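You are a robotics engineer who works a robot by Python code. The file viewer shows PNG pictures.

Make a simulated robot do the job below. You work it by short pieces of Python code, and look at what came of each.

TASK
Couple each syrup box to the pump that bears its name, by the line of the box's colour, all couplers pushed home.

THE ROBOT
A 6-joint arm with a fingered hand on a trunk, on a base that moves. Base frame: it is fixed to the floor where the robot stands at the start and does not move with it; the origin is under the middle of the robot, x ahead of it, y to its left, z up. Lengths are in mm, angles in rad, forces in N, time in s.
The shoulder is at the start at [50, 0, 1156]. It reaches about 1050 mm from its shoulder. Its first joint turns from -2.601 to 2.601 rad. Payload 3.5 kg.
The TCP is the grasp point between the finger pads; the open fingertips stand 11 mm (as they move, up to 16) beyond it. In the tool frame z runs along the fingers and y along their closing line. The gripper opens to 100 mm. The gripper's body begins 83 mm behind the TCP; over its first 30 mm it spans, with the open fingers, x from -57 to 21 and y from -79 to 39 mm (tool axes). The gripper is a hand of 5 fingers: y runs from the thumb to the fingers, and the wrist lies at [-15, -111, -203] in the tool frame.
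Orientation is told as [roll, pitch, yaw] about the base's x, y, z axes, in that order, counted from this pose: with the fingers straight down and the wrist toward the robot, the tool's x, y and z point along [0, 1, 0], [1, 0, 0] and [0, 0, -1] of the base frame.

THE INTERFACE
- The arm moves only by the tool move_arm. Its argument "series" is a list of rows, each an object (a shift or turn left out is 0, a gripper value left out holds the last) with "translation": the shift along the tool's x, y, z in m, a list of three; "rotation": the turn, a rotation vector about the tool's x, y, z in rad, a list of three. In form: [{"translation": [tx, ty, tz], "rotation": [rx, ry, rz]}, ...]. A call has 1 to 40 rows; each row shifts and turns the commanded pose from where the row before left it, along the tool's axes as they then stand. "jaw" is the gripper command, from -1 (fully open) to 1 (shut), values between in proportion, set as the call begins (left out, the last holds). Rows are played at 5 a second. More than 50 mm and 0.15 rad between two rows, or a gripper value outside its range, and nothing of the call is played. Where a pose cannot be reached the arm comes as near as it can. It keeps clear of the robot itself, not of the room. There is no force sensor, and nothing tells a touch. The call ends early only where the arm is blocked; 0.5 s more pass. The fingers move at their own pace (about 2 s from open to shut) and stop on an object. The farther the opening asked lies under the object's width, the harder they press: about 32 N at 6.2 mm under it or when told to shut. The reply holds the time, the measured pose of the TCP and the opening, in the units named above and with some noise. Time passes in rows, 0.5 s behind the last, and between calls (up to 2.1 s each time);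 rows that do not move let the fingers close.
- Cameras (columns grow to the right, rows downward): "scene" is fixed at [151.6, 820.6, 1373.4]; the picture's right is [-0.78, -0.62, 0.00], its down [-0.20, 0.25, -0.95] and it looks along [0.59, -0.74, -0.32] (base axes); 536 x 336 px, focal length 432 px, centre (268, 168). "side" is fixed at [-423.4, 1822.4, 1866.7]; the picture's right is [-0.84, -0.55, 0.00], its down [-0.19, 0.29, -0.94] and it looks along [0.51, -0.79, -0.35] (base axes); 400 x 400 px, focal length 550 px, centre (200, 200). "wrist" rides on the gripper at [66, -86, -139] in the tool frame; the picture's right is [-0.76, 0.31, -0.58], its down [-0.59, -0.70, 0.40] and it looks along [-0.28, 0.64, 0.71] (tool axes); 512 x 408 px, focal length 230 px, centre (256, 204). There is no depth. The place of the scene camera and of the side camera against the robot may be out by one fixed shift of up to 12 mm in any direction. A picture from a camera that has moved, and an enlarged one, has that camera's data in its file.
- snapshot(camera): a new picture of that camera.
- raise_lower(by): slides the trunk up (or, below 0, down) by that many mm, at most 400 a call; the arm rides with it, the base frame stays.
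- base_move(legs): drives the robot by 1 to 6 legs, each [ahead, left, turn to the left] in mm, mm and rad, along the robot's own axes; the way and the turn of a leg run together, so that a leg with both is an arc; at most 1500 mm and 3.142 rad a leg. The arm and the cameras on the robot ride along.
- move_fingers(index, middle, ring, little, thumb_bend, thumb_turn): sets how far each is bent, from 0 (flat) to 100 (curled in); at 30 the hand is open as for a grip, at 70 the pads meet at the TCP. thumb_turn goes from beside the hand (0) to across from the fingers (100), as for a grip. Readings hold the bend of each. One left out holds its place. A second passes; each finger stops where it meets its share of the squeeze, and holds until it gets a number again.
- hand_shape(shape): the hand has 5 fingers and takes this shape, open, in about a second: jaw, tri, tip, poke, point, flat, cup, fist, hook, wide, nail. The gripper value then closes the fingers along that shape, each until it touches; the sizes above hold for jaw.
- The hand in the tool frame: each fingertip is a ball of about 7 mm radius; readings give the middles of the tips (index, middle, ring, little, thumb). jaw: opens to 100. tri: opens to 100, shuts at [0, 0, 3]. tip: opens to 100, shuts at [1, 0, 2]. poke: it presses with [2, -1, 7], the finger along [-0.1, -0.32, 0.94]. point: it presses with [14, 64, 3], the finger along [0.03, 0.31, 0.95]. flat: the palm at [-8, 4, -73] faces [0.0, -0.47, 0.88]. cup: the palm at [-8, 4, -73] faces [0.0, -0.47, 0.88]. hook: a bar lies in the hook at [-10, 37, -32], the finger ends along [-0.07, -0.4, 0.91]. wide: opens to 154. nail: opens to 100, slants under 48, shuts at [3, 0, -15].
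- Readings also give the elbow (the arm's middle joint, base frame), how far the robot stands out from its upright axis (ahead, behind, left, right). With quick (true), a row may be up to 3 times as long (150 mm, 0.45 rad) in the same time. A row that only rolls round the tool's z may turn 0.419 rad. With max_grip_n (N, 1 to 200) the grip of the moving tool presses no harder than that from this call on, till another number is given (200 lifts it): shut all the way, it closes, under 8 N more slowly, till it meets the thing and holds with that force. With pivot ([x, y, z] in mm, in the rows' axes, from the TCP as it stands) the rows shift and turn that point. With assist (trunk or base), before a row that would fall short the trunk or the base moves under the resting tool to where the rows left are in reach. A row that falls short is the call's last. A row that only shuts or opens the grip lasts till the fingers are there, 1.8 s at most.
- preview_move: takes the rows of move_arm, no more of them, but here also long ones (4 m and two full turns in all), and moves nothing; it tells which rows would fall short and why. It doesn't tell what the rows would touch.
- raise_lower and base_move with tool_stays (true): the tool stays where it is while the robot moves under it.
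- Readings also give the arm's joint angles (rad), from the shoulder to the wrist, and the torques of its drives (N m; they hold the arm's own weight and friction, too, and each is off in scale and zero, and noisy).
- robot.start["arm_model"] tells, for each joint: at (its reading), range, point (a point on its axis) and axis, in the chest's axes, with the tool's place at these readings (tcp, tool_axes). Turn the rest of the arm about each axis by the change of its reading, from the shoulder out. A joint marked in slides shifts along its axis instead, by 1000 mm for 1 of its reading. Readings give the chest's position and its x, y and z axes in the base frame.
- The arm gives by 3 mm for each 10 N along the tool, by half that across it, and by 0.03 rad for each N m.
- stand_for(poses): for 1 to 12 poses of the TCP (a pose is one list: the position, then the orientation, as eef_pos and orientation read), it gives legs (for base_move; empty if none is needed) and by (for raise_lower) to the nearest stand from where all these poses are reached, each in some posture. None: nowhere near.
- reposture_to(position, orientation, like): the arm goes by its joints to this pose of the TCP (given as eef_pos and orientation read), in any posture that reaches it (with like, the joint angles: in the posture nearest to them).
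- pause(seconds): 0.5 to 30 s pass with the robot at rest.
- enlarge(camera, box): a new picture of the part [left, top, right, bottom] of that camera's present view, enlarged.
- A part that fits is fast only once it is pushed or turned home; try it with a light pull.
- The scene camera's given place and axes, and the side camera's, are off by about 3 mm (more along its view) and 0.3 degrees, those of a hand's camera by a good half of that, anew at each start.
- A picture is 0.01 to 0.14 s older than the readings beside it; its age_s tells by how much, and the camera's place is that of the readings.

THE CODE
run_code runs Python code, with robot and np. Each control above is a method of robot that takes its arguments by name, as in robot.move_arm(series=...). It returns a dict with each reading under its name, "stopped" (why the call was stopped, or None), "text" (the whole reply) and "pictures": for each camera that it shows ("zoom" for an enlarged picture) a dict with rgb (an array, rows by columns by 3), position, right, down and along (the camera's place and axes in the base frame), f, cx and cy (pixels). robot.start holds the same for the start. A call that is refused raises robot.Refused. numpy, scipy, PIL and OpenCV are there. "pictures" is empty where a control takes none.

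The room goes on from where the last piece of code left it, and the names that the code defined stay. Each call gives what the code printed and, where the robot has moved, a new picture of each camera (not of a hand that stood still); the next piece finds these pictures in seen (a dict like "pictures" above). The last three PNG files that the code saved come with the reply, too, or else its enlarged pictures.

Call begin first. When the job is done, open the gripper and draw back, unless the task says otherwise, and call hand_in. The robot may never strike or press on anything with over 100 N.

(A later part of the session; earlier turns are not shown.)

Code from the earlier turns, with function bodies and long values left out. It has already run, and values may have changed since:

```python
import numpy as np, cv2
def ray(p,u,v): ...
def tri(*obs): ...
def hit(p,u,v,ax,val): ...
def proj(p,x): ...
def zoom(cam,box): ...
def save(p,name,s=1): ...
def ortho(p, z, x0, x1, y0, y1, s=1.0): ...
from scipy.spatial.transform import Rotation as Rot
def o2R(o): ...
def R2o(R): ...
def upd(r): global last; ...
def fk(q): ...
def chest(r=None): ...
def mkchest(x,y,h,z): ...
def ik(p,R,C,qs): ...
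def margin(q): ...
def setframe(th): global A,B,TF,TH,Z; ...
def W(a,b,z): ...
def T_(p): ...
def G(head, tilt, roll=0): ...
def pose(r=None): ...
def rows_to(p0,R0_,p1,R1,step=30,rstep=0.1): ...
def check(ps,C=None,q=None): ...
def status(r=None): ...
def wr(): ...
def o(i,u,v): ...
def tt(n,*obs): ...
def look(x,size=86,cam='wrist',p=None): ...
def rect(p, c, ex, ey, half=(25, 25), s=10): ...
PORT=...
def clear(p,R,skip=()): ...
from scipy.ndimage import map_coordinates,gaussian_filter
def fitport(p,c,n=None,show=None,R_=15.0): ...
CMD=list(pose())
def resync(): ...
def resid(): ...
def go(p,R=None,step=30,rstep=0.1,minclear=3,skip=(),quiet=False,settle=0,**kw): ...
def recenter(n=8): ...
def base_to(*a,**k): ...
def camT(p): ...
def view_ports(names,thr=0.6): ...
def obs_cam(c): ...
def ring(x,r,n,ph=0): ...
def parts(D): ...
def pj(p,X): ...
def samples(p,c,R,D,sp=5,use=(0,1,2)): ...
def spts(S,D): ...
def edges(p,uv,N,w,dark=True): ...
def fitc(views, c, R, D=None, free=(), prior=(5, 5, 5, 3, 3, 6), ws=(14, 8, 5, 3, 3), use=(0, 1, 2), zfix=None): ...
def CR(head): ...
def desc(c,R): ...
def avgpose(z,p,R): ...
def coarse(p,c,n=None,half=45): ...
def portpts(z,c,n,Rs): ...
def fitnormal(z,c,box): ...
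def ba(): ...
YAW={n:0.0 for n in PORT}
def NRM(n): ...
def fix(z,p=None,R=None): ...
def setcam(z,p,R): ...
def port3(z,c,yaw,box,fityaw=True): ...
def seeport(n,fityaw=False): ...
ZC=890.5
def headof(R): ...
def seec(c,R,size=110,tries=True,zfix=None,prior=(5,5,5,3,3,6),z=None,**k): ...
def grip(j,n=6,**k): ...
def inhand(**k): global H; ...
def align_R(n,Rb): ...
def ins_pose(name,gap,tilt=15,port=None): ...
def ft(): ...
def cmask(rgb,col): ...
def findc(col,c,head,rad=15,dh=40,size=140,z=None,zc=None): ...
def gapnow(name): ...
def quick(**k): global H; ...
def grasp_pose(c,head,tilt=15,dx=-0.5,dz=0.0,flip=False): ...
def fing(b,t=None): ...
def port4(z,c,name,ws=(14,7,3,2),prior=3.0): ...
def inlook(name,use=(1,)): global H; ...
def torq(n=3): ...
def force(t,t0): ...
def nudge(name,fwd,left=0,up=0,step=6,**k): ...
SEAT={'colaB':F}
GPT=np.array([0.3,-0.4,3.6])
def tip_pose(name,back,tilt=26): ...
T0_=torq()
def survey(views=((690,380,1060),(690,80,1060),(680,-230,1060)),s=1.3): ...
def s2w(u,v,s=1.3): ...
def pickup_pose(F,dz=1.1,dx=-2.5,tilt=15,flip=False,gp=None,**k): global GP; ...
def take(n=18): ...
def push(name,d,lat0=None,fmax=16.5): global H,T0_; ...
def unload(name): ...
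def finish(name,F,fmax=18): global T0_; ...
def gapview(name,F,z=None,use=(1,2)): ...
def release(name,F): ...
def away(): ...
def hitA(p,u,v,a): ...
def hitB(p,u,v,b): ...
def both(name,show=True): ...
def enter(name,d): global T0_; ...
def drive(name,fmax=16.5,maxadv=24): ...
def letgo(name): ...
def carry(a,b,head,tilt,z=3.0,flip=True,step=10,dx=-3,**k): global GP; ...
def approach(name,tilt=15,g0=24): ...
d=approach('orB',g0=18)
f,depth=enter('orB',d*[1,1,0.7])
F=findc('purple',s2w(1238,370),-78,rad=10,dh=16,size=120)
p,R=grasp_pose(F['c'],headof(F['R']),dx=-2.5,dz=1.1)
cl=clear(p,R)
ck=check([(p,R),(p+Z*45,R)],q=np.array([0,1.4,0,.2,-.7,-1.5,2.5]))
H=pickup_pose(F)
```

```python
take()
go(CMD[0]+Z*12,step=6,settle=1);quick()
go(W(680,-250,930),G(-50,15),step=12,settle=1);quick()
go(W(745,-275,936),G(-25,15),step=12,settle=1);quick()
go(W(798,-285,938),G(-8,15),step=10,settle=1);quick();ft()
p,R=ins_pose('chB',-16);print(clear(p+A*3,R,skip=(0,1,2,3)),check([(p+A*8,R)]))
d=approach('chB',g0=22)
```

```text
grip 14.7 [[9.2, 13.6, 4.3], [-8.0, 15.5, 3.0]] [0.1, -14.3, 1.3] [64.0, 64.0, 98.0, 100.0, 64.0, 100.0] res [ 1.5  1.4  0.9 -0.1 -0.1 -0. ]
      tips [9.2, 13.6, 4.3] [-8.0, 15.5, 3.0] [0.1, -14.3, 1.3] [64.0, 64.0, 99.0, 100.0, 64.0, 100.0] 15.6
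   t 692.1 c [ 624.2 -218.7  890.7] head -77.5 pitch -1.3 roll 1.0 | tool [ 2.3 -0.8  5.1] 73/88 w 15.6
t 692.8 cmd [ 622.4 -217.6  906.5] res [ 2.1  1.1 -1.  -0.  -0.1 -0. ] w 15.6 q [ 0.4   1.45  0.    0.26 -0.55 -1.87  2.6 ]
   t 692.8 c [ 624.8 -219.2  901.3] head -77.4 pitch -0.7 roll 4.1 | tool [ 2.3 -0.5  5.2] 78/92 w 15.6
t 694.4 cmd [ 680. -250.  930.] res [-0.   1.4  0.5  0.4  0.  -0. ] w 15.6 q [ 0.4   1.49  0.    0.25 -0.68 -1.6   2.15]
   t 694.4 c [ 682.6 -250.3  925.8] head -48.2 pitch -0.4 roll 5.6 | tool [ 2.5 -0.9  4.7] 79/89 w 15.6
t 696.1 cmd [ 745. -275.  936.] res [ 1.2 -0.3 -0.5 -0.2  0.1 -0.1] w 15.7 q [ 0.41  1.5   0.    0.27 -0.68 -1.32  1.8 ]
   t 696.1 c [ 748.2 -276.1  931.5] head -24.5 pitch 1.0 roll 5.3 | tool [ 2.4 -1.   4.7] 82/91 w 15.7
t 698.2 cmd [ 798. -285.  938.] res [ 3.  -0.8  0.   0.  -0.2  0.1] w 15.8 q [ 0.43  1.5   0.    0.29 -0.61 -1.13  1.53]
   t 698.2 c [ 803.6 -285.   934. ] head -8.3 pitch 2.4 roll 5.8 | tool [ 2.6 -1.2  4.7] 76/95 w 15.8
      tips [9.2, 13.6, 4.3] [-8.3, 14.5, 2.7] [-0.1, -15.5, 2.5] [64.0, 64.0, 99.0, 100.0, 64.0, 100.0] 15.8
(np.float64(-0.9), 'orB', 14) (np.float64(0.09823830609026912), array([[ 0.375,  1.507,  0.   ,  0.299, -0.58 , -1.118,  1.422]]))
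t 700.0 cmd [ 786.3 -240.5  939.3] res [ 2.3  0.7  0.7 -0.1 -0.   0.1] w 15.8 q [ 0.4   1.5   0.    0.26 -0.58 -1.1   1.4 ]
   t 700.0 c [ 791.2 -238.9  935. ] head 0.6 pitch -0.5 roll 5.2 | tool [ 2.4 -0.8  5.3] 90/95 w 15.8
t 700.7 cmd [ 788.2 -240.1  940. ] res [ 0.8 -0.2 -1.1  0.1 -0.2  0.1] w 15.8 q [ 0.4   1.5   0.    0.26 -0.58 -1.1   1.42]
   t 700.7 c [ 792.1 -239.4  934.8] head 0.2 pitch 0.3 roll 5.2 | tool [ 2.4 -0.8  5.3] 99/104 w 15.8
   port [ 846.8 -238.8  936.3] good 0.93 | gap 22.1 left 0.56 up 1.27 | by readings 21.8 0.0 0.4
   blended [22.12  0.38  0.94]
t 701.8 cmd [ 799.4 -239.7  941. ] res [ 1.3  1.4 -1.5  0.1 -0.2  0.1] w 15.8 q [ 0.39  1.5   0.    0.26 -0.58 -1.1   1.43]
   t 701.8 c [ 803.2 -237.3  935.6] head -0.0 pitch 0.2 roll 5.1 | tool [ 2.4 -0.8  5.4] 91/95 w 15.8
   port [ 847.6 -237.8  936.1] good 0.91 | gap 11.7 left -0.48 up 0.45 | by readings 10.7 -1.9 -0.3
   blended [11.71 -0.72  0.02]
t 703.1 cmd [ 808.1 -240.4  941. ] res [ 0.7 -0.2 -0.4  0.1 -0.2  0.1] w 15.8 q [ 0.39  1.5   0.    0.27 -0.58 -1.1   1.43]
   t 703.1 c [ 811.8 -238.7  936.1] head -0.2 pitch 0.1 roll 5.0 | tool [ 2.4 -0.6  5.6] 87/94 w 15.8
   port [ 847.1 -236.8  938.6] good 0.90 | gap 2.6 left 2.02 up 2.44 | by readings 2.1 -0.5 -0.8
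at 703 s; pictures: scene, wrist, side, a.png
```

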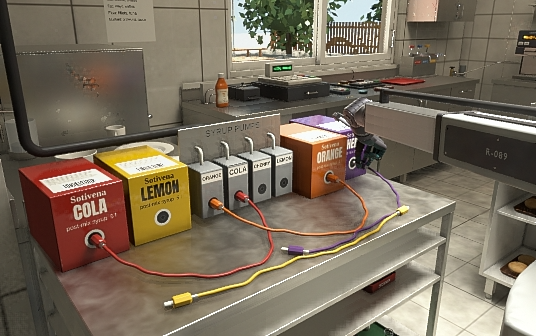

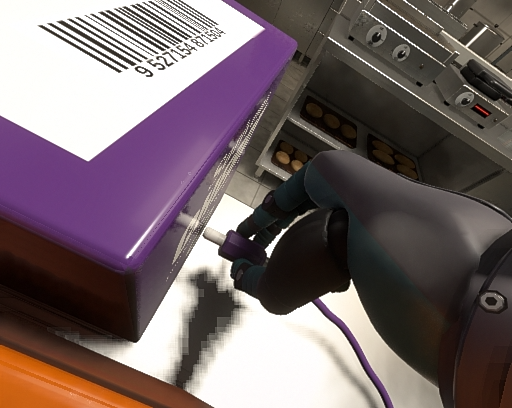

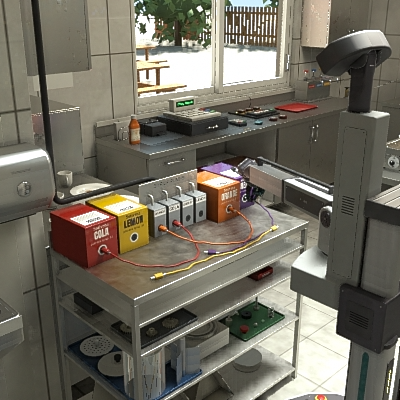

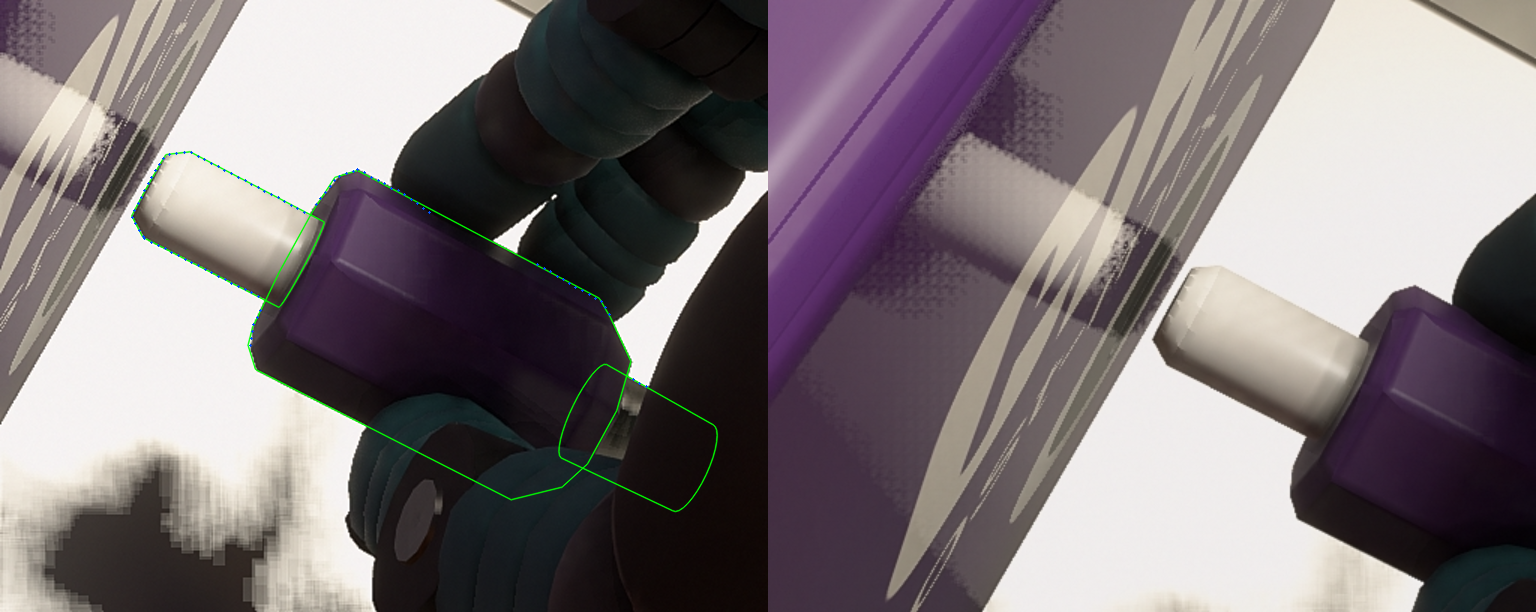

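```python
PORT['chB']=W(847.0,-239.0,935.6)
f,depth=enter('chB',np.array([2.5,0.0,0.0]))
if depth>2.0 and f[0]<4.5: drive('chB',fmax=17,maxadv=24)
save(look(W(790,-160,1040),70,'scene'),'b.png',1.5)
```

```text
t 704.9 c [ 816.8 -238.3  936.5] head 0.7 pitch -0.3 roll 5.3 | tool [ 1.9 -1.   4.9] 35/37 | shoulder gap 13.2 left -0.7 up -0.9 tq [-1.39, 19.93, 1.15, 1.81, -0.02, 0.81, 0.19]
   F [2.6 0.2 1.5] depth 2.5 slip [-0.4 -0.4 -0.7]
   adv 3 F [4.1 1.2 1.4]
   t 706.4 c [ 819.8 -238.9  935.6] head 0.7 pitch -0.8 roll 5.2 | tool [ 1.5 -0.6  5.5] 37/41 | shoulder gap 10.2 left -0.1 up 0.0 tq [-3.36, 19.84, 0.62, 2.52, 0.11, 1.07, 0.12]
   adv 6 F [3.6 0.2 1.2]
   t 707.7 c [ 823.  -240.6  934.5] head 0.8 pitch -2.5 roll 3.8 | tool [ 0.6 -0.4  6.2] 37/50 | shoulder gap 7.0 left 1.6 up 1.1 tq [-1.91, 19.3, 0.96, 2.42, 0.11, 0.95, 0.17]
   adv 9 F [7.7 1.3 1.3]
   t 708.9 c [ 824.9 -239.4  935.5] head 0.7 pitch -2.8 roll 3.7 | tool [ 0.8 -0.7  5.5] 23/26 | shoulder gap 5.1 left 0.4 up 0.1 tq [-4.28, 20.27, 0.67, 6.24, 0.44, 1.84, 0.2]
   adv 12 F [11.3  1.3  0.4]
   t 710.1 c [ 827.  -240.8  934.7] head -0.2 pitch -2.4 roll 3.9 | tool [ 1.5 -0.3  6.3] 13/14 | shoulder gap 3.0 left 1.8 up 0.9 tq [-6.48, 20.75, 1.07, 9.43, 0.76, 2.44, 0.37]
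   adv 14 F [13.6 -0.4 -1. ]
   t 711.1 c [ 828.3 -240.9  934.3] head -0.8 pitch -2.2 roll 3.9 | tool [1.3 0.2 6.7] 11/14 | shoulder gap 1.7 left 1.9 up 1.3 tq [-5.75, 20.4, 1.22, 12.27, 0.64, 2.78, 0.36]
   adv 16 F [16.   0.5 -1.2]
   t 712.1 c [ 829.3 -240.5  934.5] head 0.9 pitch -2.8 roll 4.2 | tool [ 1.1 -0.2  6.5] 9/11 | shoulder gap 0.7 left 1.5 up 1.1 tq [-7.83, 20.5, 0.82, 14.82, 0.97, 3.26, 0.42]
   adv 18 F [16.8  0.9 -0.7]
   t 713.1 c [ 830.2 -238.   933.9] head -0.9 pitch -2.3 roll 4.0 | tool [ 0.5 -2.   6.9] 5/9 | shoulder gap -0.2 left -1.0 up 1.7 tq [-8.1, 20.67, 1.14, 15.46, 1.05, 3.36, 0.38]
   adv 20 F [10.5  2.2 -0.2]
numpy/_core/fromnumeric.py:3860: RuntimeWarning: Mean of empty slice.
  return _methods._mean(a, axis=axis, dtype=dtype,
numpy/_core/_methods.py:144: RuntimeWarning: invalid value encountered in scalar divide
  ret = ret.dtype.type(ret / rcount)
   t 714.3 c [ 835.4 -239.6  933.7] head 0.6 pitch -2.5 roll 3.8 | tool [ 1.6 -0.3  6.9] 0/0 | shoulder gap -5.4 left 0.6 up 1.9 tq [-6.51, 19.65, 1.17, 8.25, 0.9, 2.18, 0.21]
   adv 22 F [13.9  2.1 -0.9]
   t 715.3 c [ 835.8 -239.5  934.6] head 0.5 pitch -2.5 roll 3.7 | tool [ 1.6 -0.3  5.8] 0/0 | shoulder gap -5.8 left 0.5 up 1.0 tq [-8.03, 20.0, 0.86, 12.44, 1.14, 2.87, 0.4]
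   adv 24 F [17.7  1.8 -2.3]
   t 716.3 c [ 836.3 -239.5  934.4] head 0.4 pitch -2.5 roll 3.7 | tool [ 2.  -0.6  6.3] 0/0 | shoulder gap -6.3 left 0.5 up 1.2 tq [-9.55, 19.45, 0.43, 16.02, 1.36, 3.47, 0.49]
at 716 s; pictures: scene, wrist, side, a.png, b.png
```

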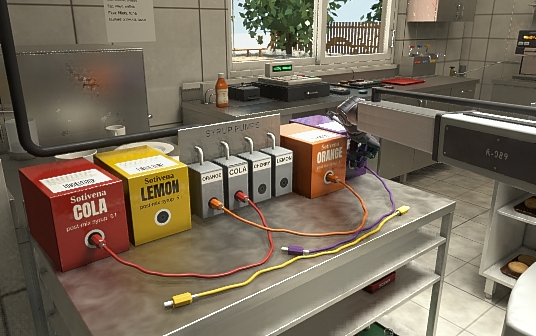

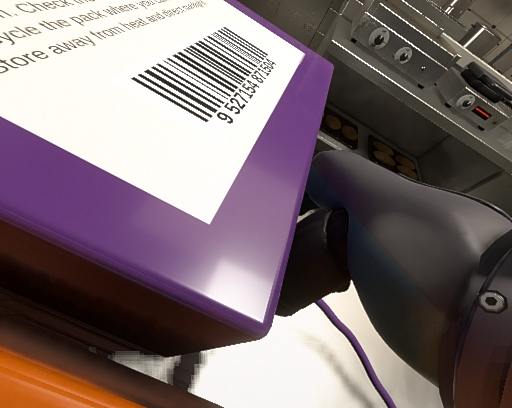

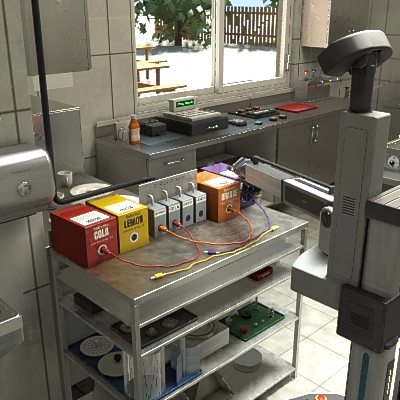

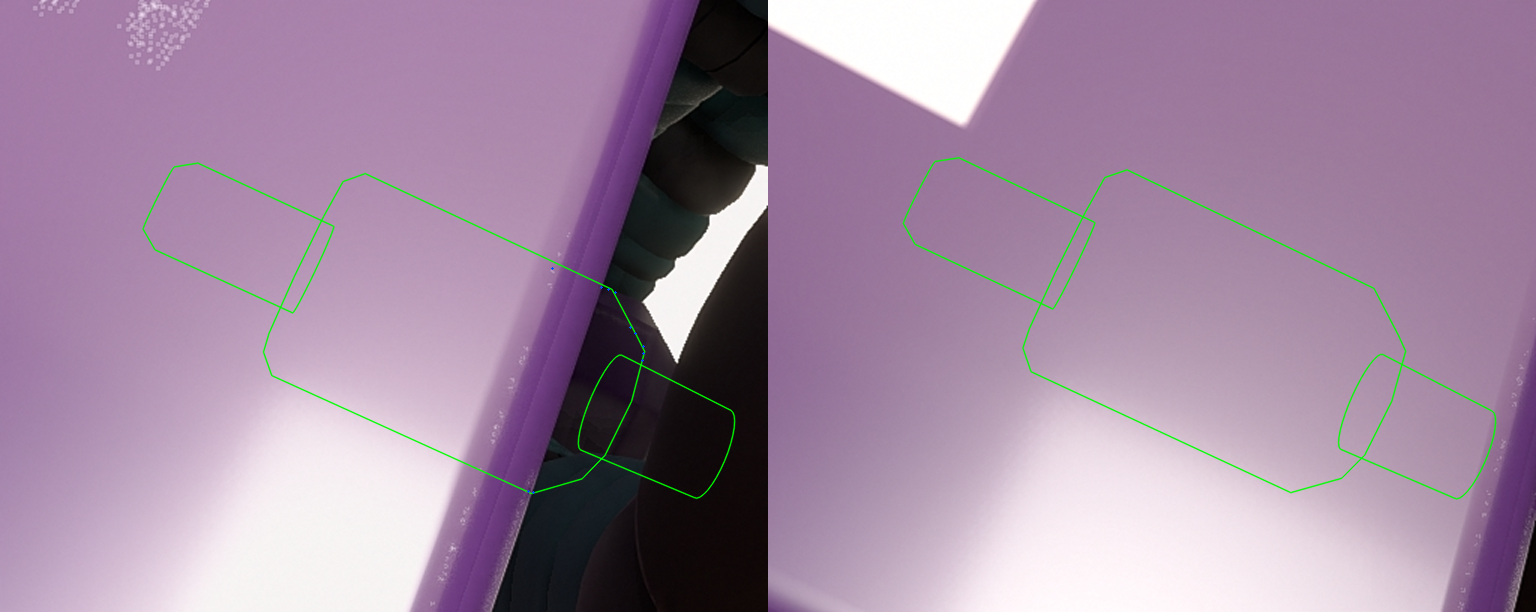

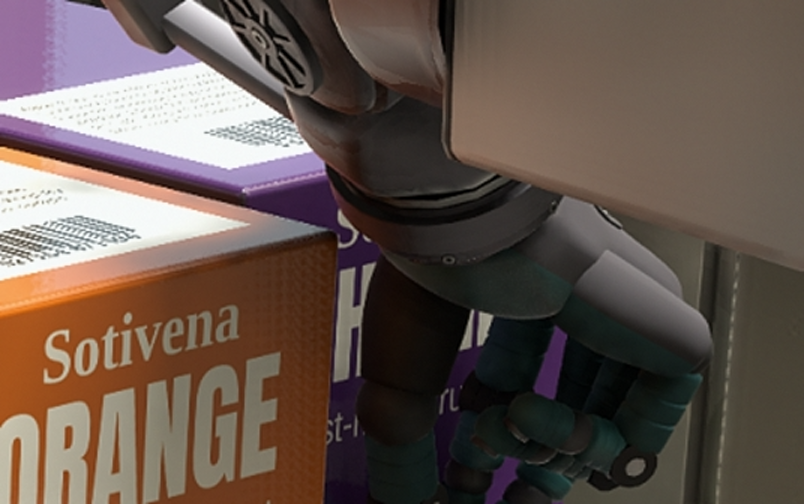

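```python
def letgo(name):
    unload(name)
    for i in range(5):
        nudge(name,-1.5,0,step=1,quiet=True);f=force(torq(2),T0_)
        if f[0]<-3.5: break
    print('   pull',f.round(1));nudge(name,1.8,0,step=1,quiet=True)
    fing(57);nudge(name,-10,0,3,step=4,quiet=True)
    go(CMD[0]+Z*22-A*6,minclear=-10,step=10,quiet=True)
    p,R=tip_pose(name,36,tilt=24);go(p+Z*28,R,settle=2,quiet=True)
    F=dict(c=PORT[name]-NRM(name)*17.3,R=CR(YAW[name]+1)@Rot.from_euler('x',np.arcsin(H['R'][2,1])).as_matrix())
    F=gapview(name,F);F=gapview(name,F,z=F['z']);save(F['ims'][0],'a.png');SEAT[name]=F;return F
F=letgo('chB');save(F['z'],'b.png',2)
```

```text
unloaded [ 1.1  2.9 -2.6]
   pull [-4.8  1.9 -2. ]
      tips [5.8, 24.9, 3.9] [-10.9, 25.0, 4.1] [-4.2, -25.5, 2.3] [55.0, 56.0, 99.0, 100.0, 55.0, 100.0] 36.2
       c [ 829.9 -238.9  935.7] head -1.3 pitch 1.8 roll 4.8 tool [ 5.  -0.8 37.6] 78/84 | GAP 0.25 (good 0.71; readings 0.1) port [ 847.2 -239.4  936.6]
       c [ 829.9 -238.8  935.7] head -1.2 pitch 2.2 roll 4.9 tool [ 5.  -0.9 37.5] 78/83 | GAP 0.26 (good 0.71; readings 0.1) port [ 847.2 -239.4  936.6]
at 726 s; pictures: scene, wrist, side, a.png, b.png
```

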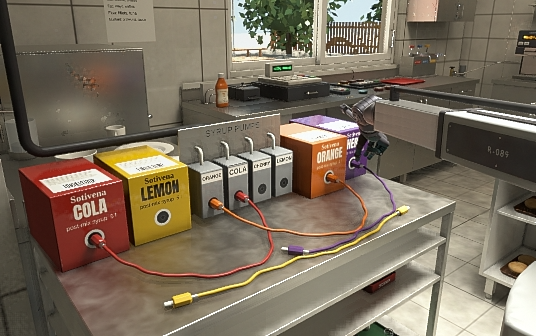

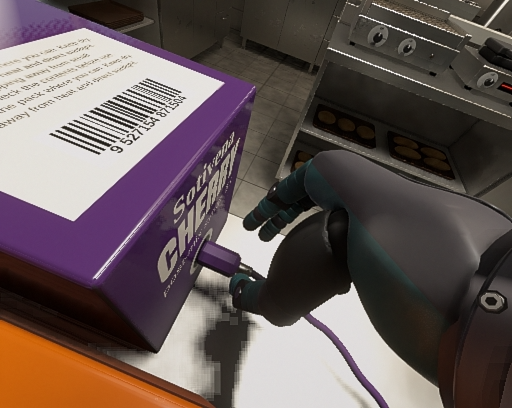

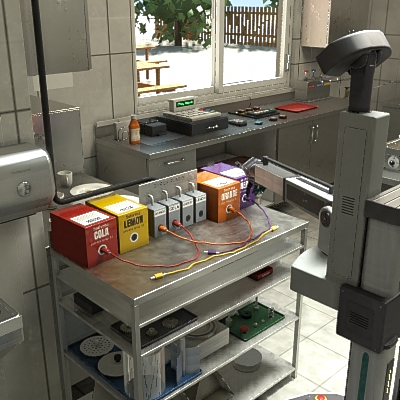

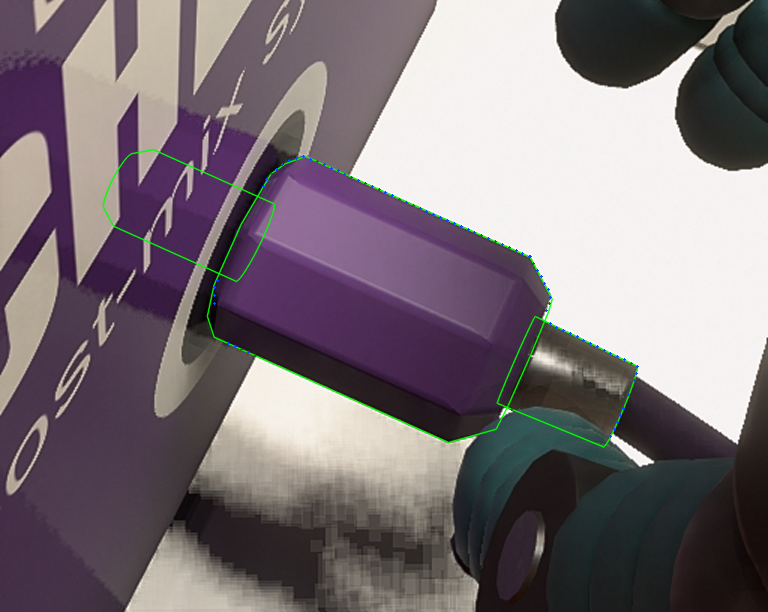

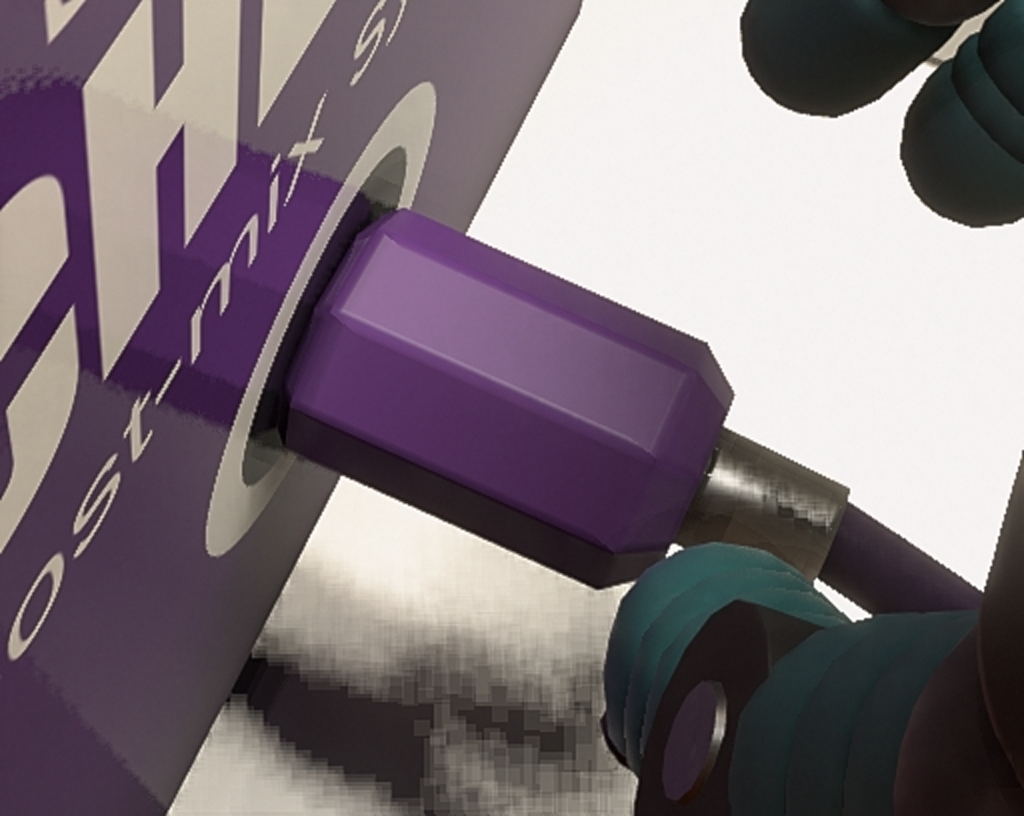

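```python
go(CMD[0]+Z*30-A*60,step=20,quiet=True);grip(0.4,3)
go(W(660,-220,1060),G(90,0));save(survey(((660,-200,1060),(650,20,1060),(650,240,1060),(660,460,1060))),'b.png')
base_to(-40,120)
c=hit(seen['scene'],295,251,2,ZC);print(T_(c))
go(W(610,c@B-25,950),G(90,10),settle=2)
F=findc('purple',c,60,rad=15,dh=24,size=140);save(F['ims'][0],'a.png')
```

```text
grip 31.3 [[8.4, 21.4, 4.2], [-8.9, 22.0, 4.2]] [0.0, -22.7, 1.8] [58.0, 58.0, 94.0, 96.0, 57.0, 100.0] res [ 1.6  0.8  0.8 -0.1  0.1 -0.2]
t 731.9 cmd [ 660. -220. 1060.] res [ 1.4  0.5  1.  -0.2 -0.4 -0. ] w 31.6 q [ 0.66  1.7   0.    0.16  0.41 -1.18 -0.72]
base [-45.29  118.102   0.   ] -0.231 None
t 741.0 abz [ 618.9  425.1 1061.3] w 31.6 q [-0.52  1.7   0.    0.11 -0.34 -1.15  0.58] stopped None
[591.331 253.845 890.5  ]
t 743.6 cmd [610.  228.8 950. ] res [0.5 0.3 1.5 0.2 0.  0.3] w 31.6 q [-0.12  1.5   0.    0.02  0.1  -0.84  0.13]
   found c [589.9 247.8 889.9] head 37.6 pitch 0.7 roll -0.2 | tool [  7.5 -19.8  63.6] fit 0.25 99/105
at 744 s; pictures: scene, wrist, side, b.png, a.png
```

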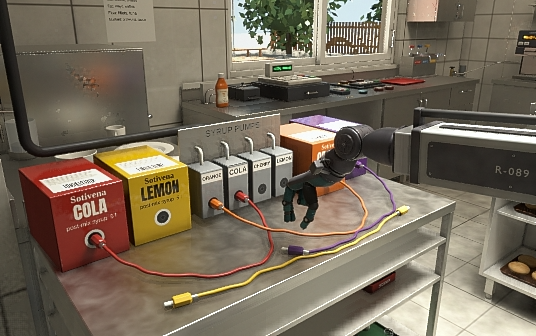

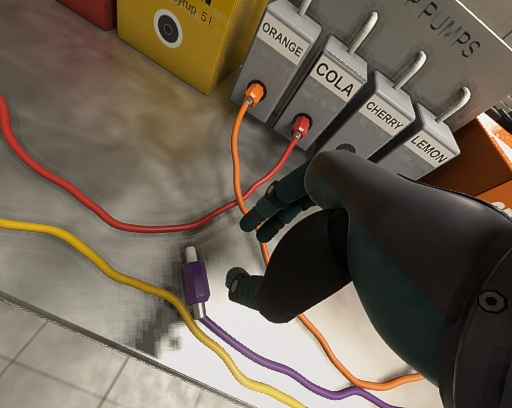

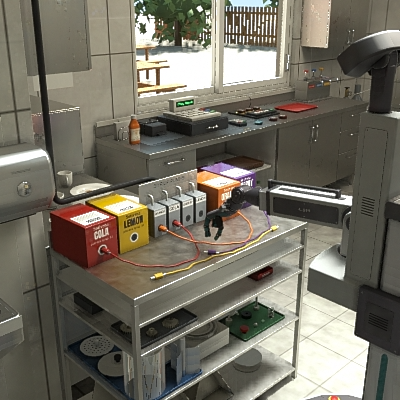

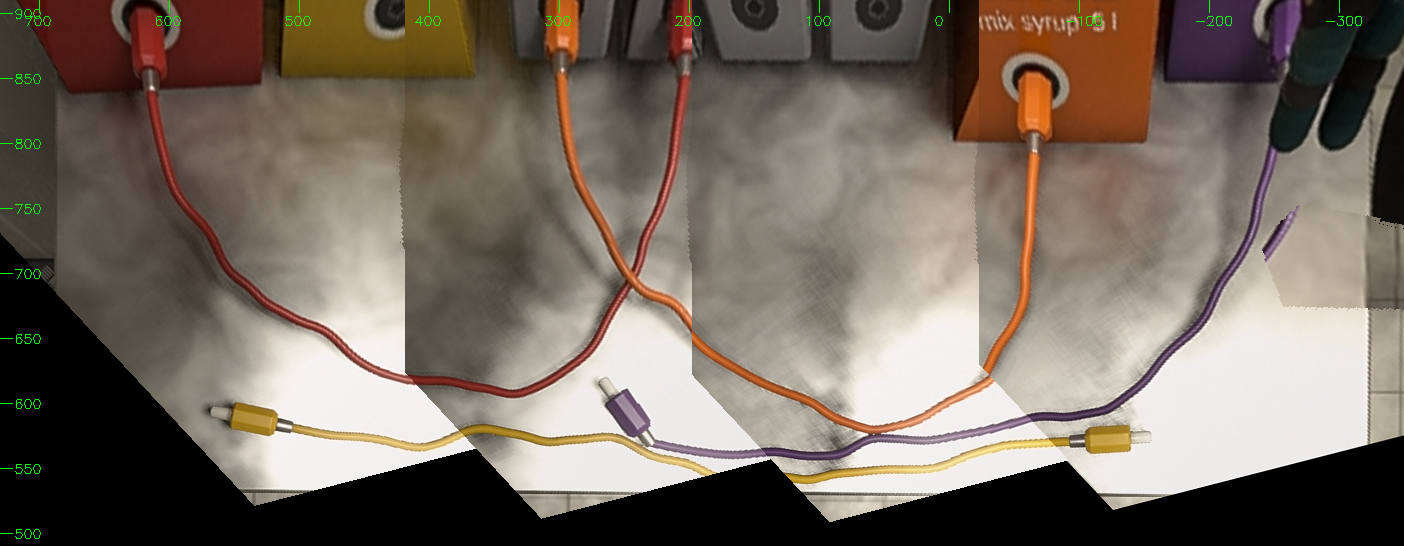

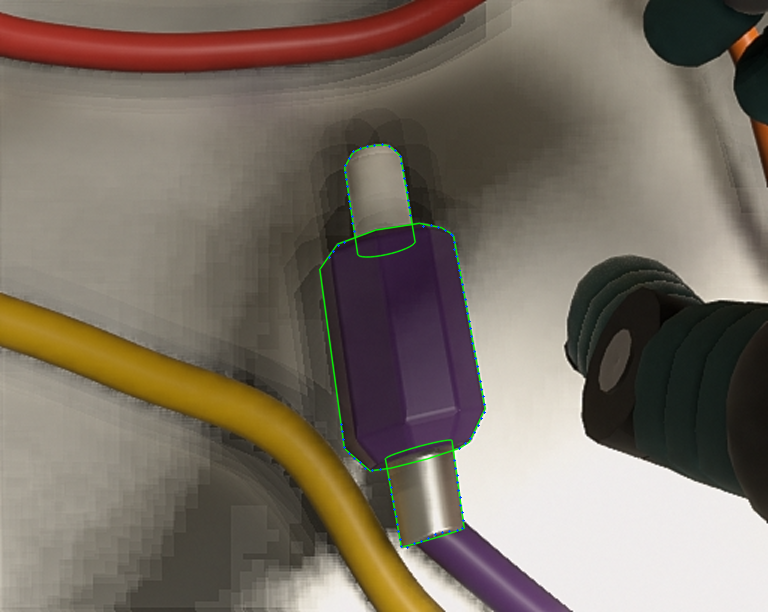

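```python
go(W(620,230,980),G(60,10),quiet=True);upd(robot.hand_shape(shape='tip'));grip(0.46,7)
go(W(605,250,945),G(38,10),quiet=True)
H=pickup_pose(F,dz=2.0,dx=9,tilt=10,gp=GPT);i0=H['ims'][0]
grip(1.0,4,max_grip_n=12);upd(robot.move_fingers(little=100));ft();quick()
go(CMD[0]+Z*1.5,step=3,quiet=True)
go(CMD[0]+W(20,-32,0),G(42,10),step=8,settle=1);quick()
go(CMD[0]-Z*1.5,step=3,quiet=True);grip(0.3,5)
go(CMD[0]+Z*6,step=3,quiet=True);go(CMD[0]+Z*50,step=12,settle=1)
upd(robot.hand_shape(shape='tri'));grip(0.4,6)
F=findc('purple',H['c'],headof(H['R']),rad=15,dh=24,size=140);save(np.hstack([i0,F['ims'][0]]),'a.png')
```

```text
grip 24.6 [[-0.1, 19.9, 3.9], [-9.1, -11.2, -31.7]] [0.1, -21.7, 2.8] [57.0, 91.0, 94.0, 96.0, 60.0, 100.0] res [-0.4  0.7  1.8  0.2 -0.  -0. ]
   cpl c [589.  249.  890.6] head 37.4 pitch 0.7 roll -0.2 | tool [-11.8  -1.   20.9] fit 0.25 76/78
   off [-0.4  0.5  0.9]
t 753.7 cmd [596.2 253.  899. ] res [-0.2 -1.2  0.5 -0.  -0.2  0. ] w 24.6 q [-0.37  1.4   0.    0.05 -0.64 -1.13  1.55]
   cpl c [589.6 248.3 889.8] head 37.6 pitch 0.8 roll -0.0 | tool [-8.7  0.1  8.4] fit 0.21 74/79
   correction [ 1.   0.2 -4.3]
t 754.5 cmd [597.3 253.2 894.7] res [-0.3 -1.   0.5 -0.  -0.2  0. ] w 24.6 q [-0.38  1.4   0.    0.05 -0.64 -1.12  1.55]
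   cpl c [589.8 247.3 889.6] head 38.5 pitch 0.9 roll -0.1 | tool [-9.8  0.5  4.1] fit 0.24 74/82
   want [-8.9 -0.4  4. ]
   grip 11.9 [[0.5, 13.4, 2.6], [-7.9, -15.6, -46.4]] [0.5, -16.6, 2.9] [65.0, 100.0, 100.0, 100.0, 64.0, 100.0] res [-0.3 -1.1  0.7 -0.  -0.2  0. ]
      tips [0.5, 13.4, 2.6] [-8.8, -15.9, -49.0] [0.5, -16.6, 2.9] [65.0, 100.0, 100.0, 100.0, 64.0, 100.0] 14.4
   cpl c [589.1 248.4 891. ] head 41.7 pitch 1.7 roll -0.2 | tool [-9.4 -0.9  3. ] fit 0.19 64/65
t 759.3 cmd [617.3 221.2 896.2] res [ 0.2  0.4  0.4 -0.1 -0.   0.2] w 14.5 q [-0.29  1.4   0.    0.05 -0.6  -1.03  1.4 ]
   t 759.3 c [609.7 217.2 893.5] head 44.8 pitch 0.7 roll -0.1 | tool [-9.  -1.9  1.7] 73/75 w 14.5
   grip 32.1 [[0.1, 24.9, 4.5], [-8.5, -12.2, -32.9]] [-1.0, -25.8, 3.0] [54.0, 91.0, 93.0, 96.0, 56.0, 100.0] res [ 0.6 -1.2  1.7 -0.1 -0.   0.2]
t 764.5 cmd [617.3 221.2 950.7] res [ 1.4 -0.5  0.8 -0.3 -0.   0.2] w 32.1 q [-0.29  1.5   0.    0.04 -0.57 -1.12  1.34]
   grip 30.6 [[7.8, 21.7, 3.9], [-9.0, 22.4, 3.3]] [0.5, -22.8, 2.7] [58.0, 58.0, 93.0, 96.0, 58.0, 100.0] res [ 1.4 -0.5  0.6 -0.3 -0.   0.2]
   found c [620.7 223.2 889.9] head 27.3 pitch 0.0 roll 0.0 | tool [-6.4 -0.5 61.4] fit 0.72 22/36
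at 769 s; pictures: scene, wrist, side, a.png
```

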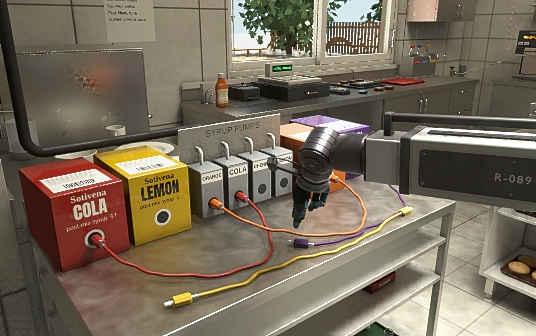

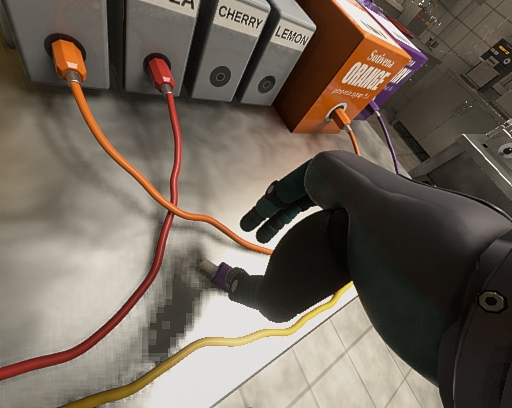

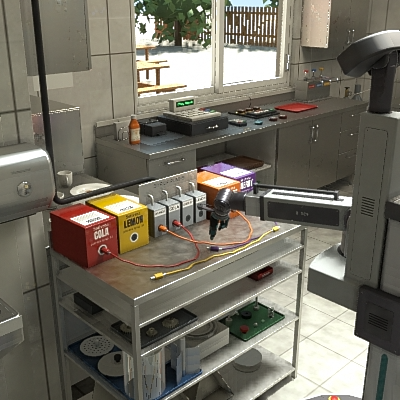

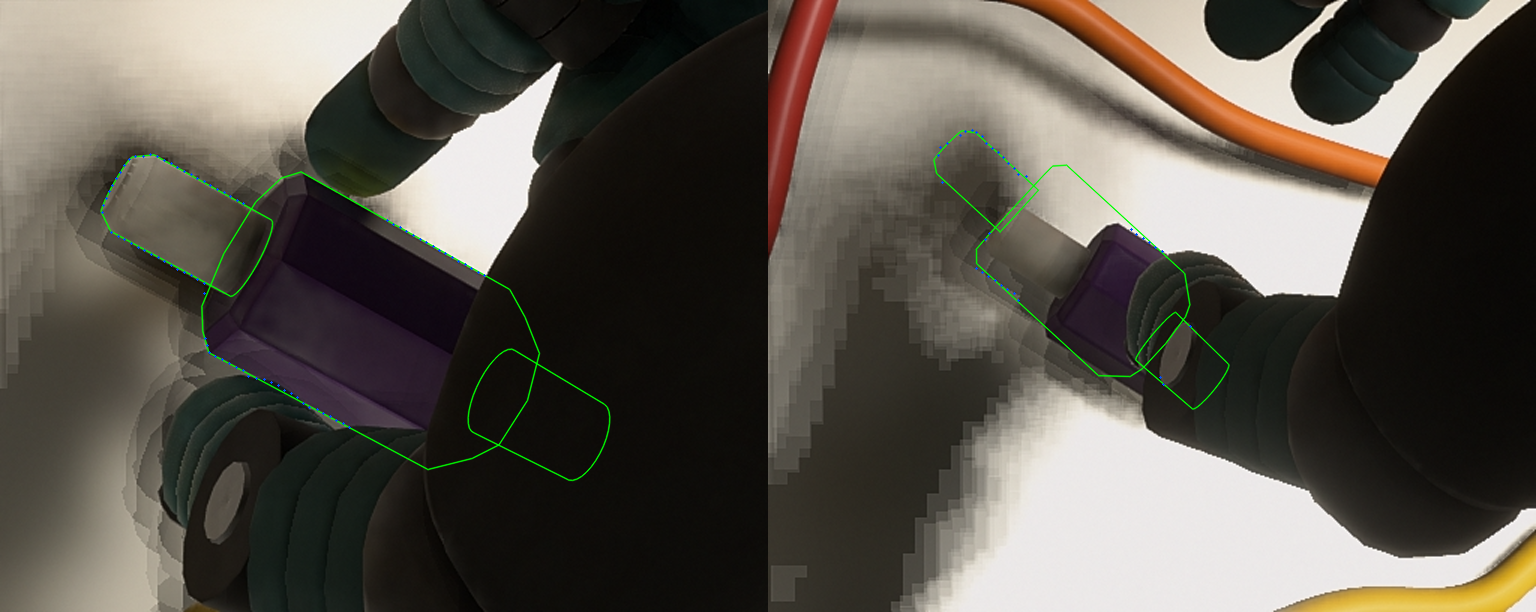

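```python
go(W(605,185,945),G(70,15),settle=2)
F=findc('purple',W(608,218,ZC),42,rad=10,dh=16,size=130);i0=F['ims'][0]
assert F['n']>0.8*F['N'] and F['n']>70
H=pickup_pose(F);save(np.hstack([i0,H['ims'][0]]),'a.png');ft()
```

```text
[[-0.255  1.498  0.     0.028 -0.509 -1.035  1.22 ]
 [-0.216  1.492  0.     0.017 -0.433 -0.956  1.085]
 [-0.174  1.486  0.     0.007 -0.339 -0.886  0.93 ]
 [-0.129  1.479  0.    -0.    -0.224 -0.828  0.755]
 [-0.082  1.473  0.    -0.005 -0.089 -0.788  0.561]]
Traceback (most recent call last):
  File "code85", line 1, in <module>
    go(W(605,185,945),G(70,15),settle=2)
    ~~^^^^^^^^^^^^^^^^^^^^^^^^^^^^^^^^^^
  File "code12", line 13, in go
    if m<0.02: print(qs);raise Exception('out of reach %.2f'%m)
                         ^^^^^^^^^^^^^^^^^^^^^^^^^^^^^^^^^^^^^^
Exception: out of reach -0.02
at 769 s; pictures: none, as the robot has not moved
```

```python
go(W(606,185,935),G(42,10),settle=2)
F=findc('purple',W(608,218,ZC),42,rad=10,dh=16,size=130);i0=F['ims'][0];save(i0,'a.png')
assert F['n']>0.8*F['N'] and F['n']>70
H=pickup_pose(F);save(np.hstack([i0,H['ims'][0]]),'a.png');ft()
```

```text
t 769.5 cmd [606. 185. 935.] res [ 1.8 -0.5  0.9 -0.2 -0.1  0.2] w 30.6 q [-0.23  1.47  0.    0.02 -0.56 -1.06  1.3 ]
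   found c [608.  215.6 889.9] head 37.8 pitch -0.3 roll 0.1 | tool [ 13.4 -22.8  48.8] fit 0.44 98/105
   cpl c [608.  215.2 889.9] head 37.7 pitch -0.3 roll 0.2 | tool [-3.8 -1.3 23.8] fit 0.26 74/86
   off [-1.3  0.2 -1.5]
t 772.8 cmd [604.3 213.4 898. ] res [-0.6  0.5  1.5  0.1 -0.2  0. ] w 30.6 q [-0.28  1.39  0.    0.03 -0.62 -0.99  1.53]
   cpl c [606.8 215.7 889.9] head 37.6 pitch -0.5 roll 0.5 | tool [1.5 0.5 9.6] fit 0.51 126/148
   correction [ 1.  -0.4 -4.4]
t 773.7 cmd [605.3 213.  893.6] res [-0.1 -0.5  1.6  0.1 -0.2  0. ] w 30.7 q [-0.28  1.38  0.    0.03 -0.62 -0.98  1.53]
   cpl c [607.8 214.7 889.4] head 37.8 pitch -0.3 roll 0.5 | tool [2.1 0.3 6.1] fit 0.47 117/139
   want [ 2.1 -0.4  5.2]
      tips [7.8, 21.7, 3.9] [-9.0, 22.4, 3.3] [0.5, -22.8, 2.7] [58.0, 58.0, 93.0, 96.0, 58.0, 100.0] 30.7
at 774 s; pictures: scene, wrist, side, a.png
```

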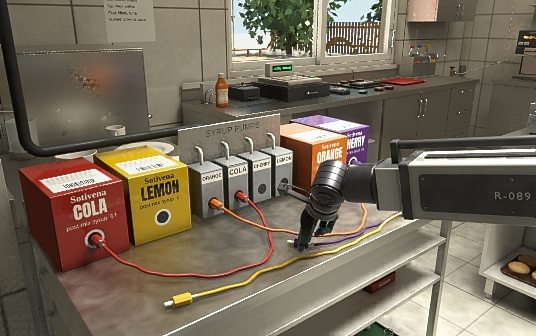

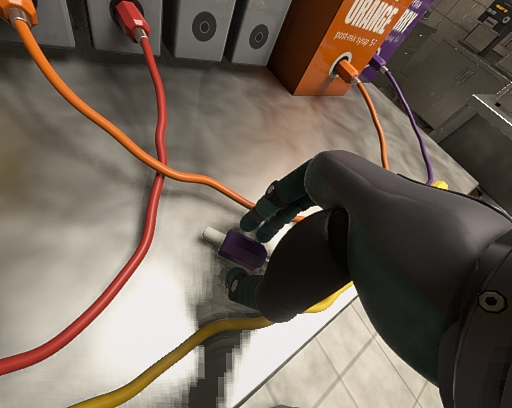

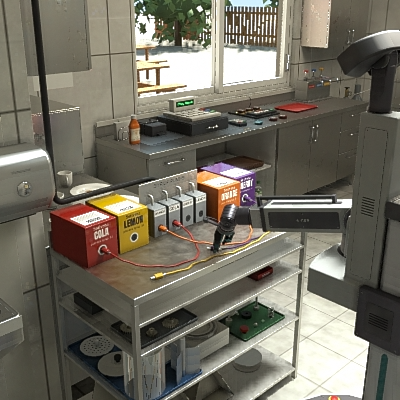

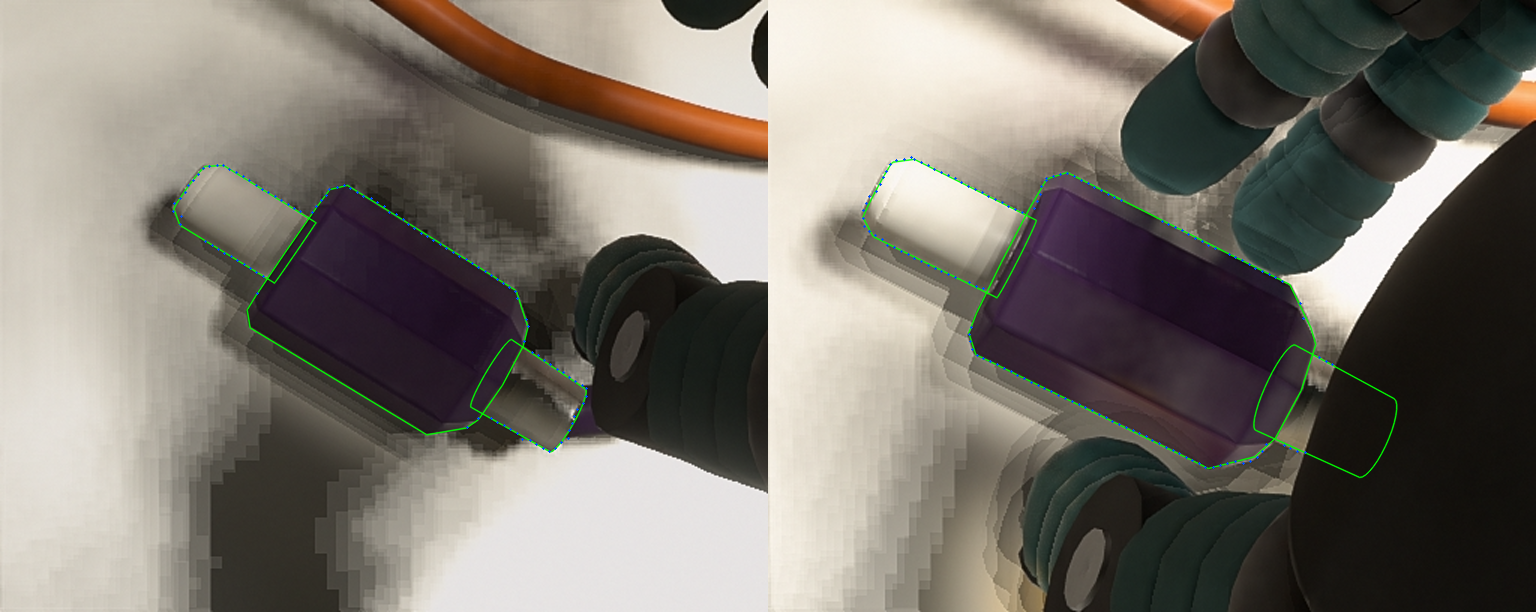

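```python
go(CMD[0]-Z*0.5,quiet=True)
take()
go(CMD[0]+Z*12,step=6,settle=1);quick()
go(W(630,205,975),G(45,15),step=12,settle=1);quick()
go(W(715,180,985),G(30,15),step=12,settle=1);quick()
go(W(790,150,965),G(8,15),step=12,settle=1);quick()
go(W(800,146,940),G(2,15),step=10,settle=1);quick();ft()
save(H['ims'][0],'a.png')
```

```text
grip 15.4 [[7.9, 14.6, 3.7], [-8.7, 14.7, 3.4]] [0.5, -14.7, 1.8] [64.0, 65.0, 100.0, 100.0, 63.0, 100.0] res [-0.1  0.3  0.5  0.1 -0.2  0. ]
      tips [7.9, 14.6, 3.7] [-8.7, 14.7, 3.4] [0.5, -14.7, 1.8] [64.0, 65.0, 100.0, 100.0, 63.0, 100.0] 16.5
   t 777.2 c [606.7 214.7 889.5] head 34.0 pitch -1.6 roll 1.4 | tool [1.5 0.1 5.1] 97/108 w 16.5
t 778.0 cmd [605.3 213.  905.1] res [-0.2  0.   0.7  0.1 -0.2  0. ] w 16.5 q [-0.28  1.4   0.    0.03 -0.61 -1.    1.52]
   t 778.0 c [606.5 214.7 900.9] head 35.3 pitch -0.4 roll 2.3 | tool [1.5 0.1 5.1] 85/95 w 16.5
t 779.9 cmd [630. 205. 975.] res [ 0.5  0.6  1.4  0.3 -0.4  0.1] w 16.5 q [-0.23  1.54  0.    0.03 -0.49 -1.02  1.25]
   cpl c [632.4 208.  972. ] head 41.3 pitch -2.2 roll 1.8 | tool [ 1.7 -0.3  4.6] fit 0.18 68/72
t 782.1 cmd [715. 180. 985.] res [ 0.1  0.3  1.4 -0.  -0.2  0.2] w 16.5 q [-0.2   1.56  0.    0.13 -0.58 -1.16  1.46]
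   t 782.1 c [717.3 181.7 981.3] head 27.4 pitch -0.9 roll 2.2 | tool [1.5 0.1 5.1] 87/88 w 16.5
t 784.5 cmd [790. 150. 965.] res [ 0.8 -0.4 -0.3  0.1 -0.   0.1] w 16.5 q [-0.18  1.53  0.    0.24 -0.67 -1.36  1.79]
   t 784.5 c [792.8 150.5 960.3] head 4.3 pitch -3.0 roll 2.6 | tool [1.6 0.1 5.1] 95/103 w 16.5
t 785.5 cmd [800. 146. 940.] res [ 1.1  0.2  0.8 -0.1  0.   0.3] w 16.5 q [-0.18  1.5   0.    0.26 -0.69 -1.4   1.89]
   t 785.5 c [803.1 146.7 936.4] head -1.1 pitch -2.3 roll 2.7 | tool [ 1.7 -0.3  4.5] 84/91 w 16.5
      tips [7.9, 14.6, 3.7] [-8.7, 14.7, 3.4] [0.5, -14.7, 1.8] [64.0, 65.0, 100.0, 100.0, 63.0, 100.0] 16.5
at 786 s; pictures: scene, wrist, side, a.png
```

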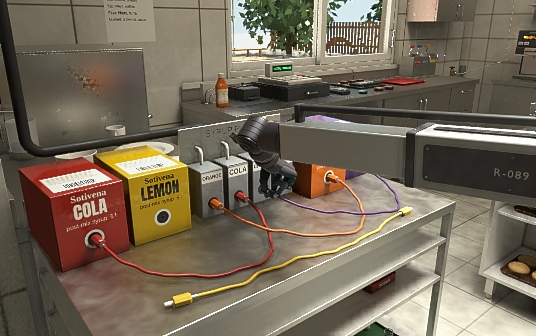

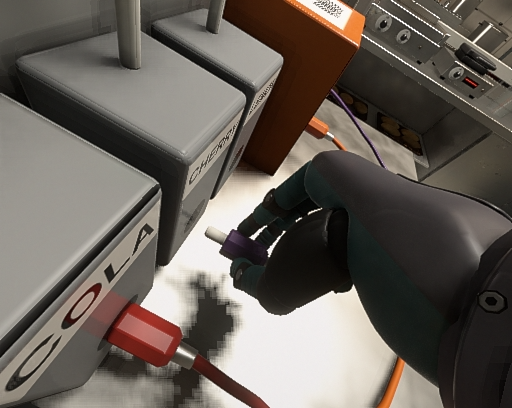

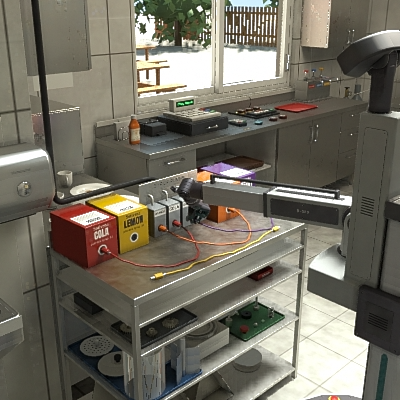

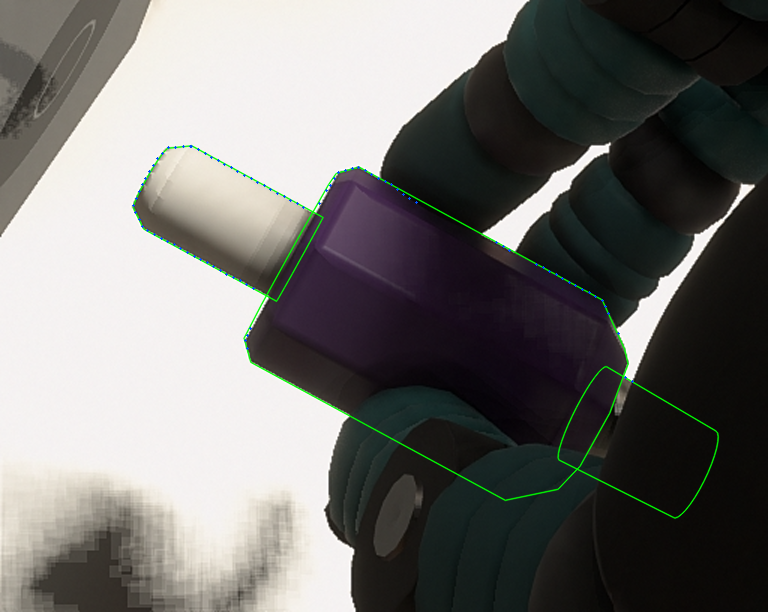

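```python
import inspect
def edges(p,uv,N,w,dark=True):
    lab=cv2.GaussianBlur(cv2.cvtColor(p['rgb'],cv2.COLOR_RGB2LAB).astype(np.float32),(0,0),1.0)
    ts=np.arange(-w,w+.01,0.25);U=uv[:,0:1]-.5+N[:,0:1]*ts;Vv=uv[:,1:2]-.5+N[:,1:2]*ts
    pr=np.stack([map_coordinates(lab[...,i],[Vv,U],order=1,mode='nearest') for i in range(3)],-1)
    g=np.linalg.norm(np.gradient(pr,axis=1)*[0.6,1,1],axis=-1)*4
    g2=g*np.exp(-0.5*(ts/(w*0.9))**2);k=g2.argmax(1);st=g[np.arange(len(k)),k]
    ok=(st>1.5)&(k>0)&(k<len(ts)-1)&(uv[:,0]>3)&(uv[:,1]>3)&(uv[:,0]<lab.shape[1]-3)&(uv[:,1]<lab.shape[0]-3)
    ui=uv+N*(ts[k]-4)[:,None]-.5;sm=cv2.GaussianBlur(p['rgb'].astype(np.float32),(0,0),1.2)
    col=np.stack([map_coordinates(sm[...,i],[ui[:,1],ui[:,0]],order=1,mode='nearest') for i in range(3)],-1)
    purple=(col[:,0]>col[:,1]+4)&(col[:,2]>col[:,1]-0.5)
    finger=((col[:,0]<col[:,1]-3)|((col.max(1)<70)&(col.max(1)-col.min(1)<12)))&~purple
    return uv+N*ts[k][:,None],ok&~finger
d=approach('chP',tilt=16,g0=20)
```

```text
t 786.4 cmd [791.  140.2 938.4] res [ 1.8  0.9  0.5  0.1 -0.3  0.3] w 16.5 q [-0.18  1.49  0.    0.24 -0.7  -1.34  1.9 ]
   t 786.4 c [794.5 141.4 935.7] head 0.7 pitch 1.1 roll 3.2 | tool [ 1.7 -0.4  4.3] 100/110 w 16.5
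t 787.1 cmd [793.1 140.1 938.2] res [ 1.  -0.5  0.3 -0.1 -0.2  0.2] w 16.5 q [-0.18  1.49  0.    0.24 -0.7  -1.36  1.9 ]
   t 787.1 c [795.5 140.2 935.2] head 0.2 pitch 0.2 roll 2.8 | tool [ 1.7 -0.4  4.3] 94/104 w 16.5
   port [848.3 141.  935.9] good 1.00 | gap 20.1 left 0.67 up 0.64 | by readings 20.4 0.3 -0.6
   blended [20.29  0.24 -0.14]
t 788.2 cmd [802.4 140.3 938.1] res [ 0.9  0.8 -0.1 -0.1 -0.2  0.2] w 16.5 q [-0.18  1.49  0.    0.25 -0.7  -1.35  1.9 ]
   t 788.2 c [806.4 141.4 934.3] head 0.0 pitch -0.2 roll 3.1 | tool [ 1.7 -0.4  4.3] 94/106 w 16.5
   port [849.  142.  935.7] good 0.97 | gap 9.9 left 0.60 up 1.58 | by readings 9.5 -0.8 0.4
   blended [10.09  0.06  0.62]
t 788.9 cmd [809.4 140.4 938.7] res [ 1.1 -0.6 -0.2 -0.1 -0.2  0.2] w 16.5 q [-0.17  1.5   0.    0.26 -0.7  -1.35  1.89]
   t 788.9 c [812.6 140.5 934.3] head 0.3 pitch 0.0 roll 3.0 | tool [ 1.6 -0.3  4.5] 93/105 w 16.5
   port [848.1 141.3 935.4] good 0.99 | gap 2.8 left 0.66 up 1.01 | by readings 3.3 -0.0 0.2
   blended [2.89 0.32 0.38]
at 789 s; pictures: scene, wrist, side, a.png
```

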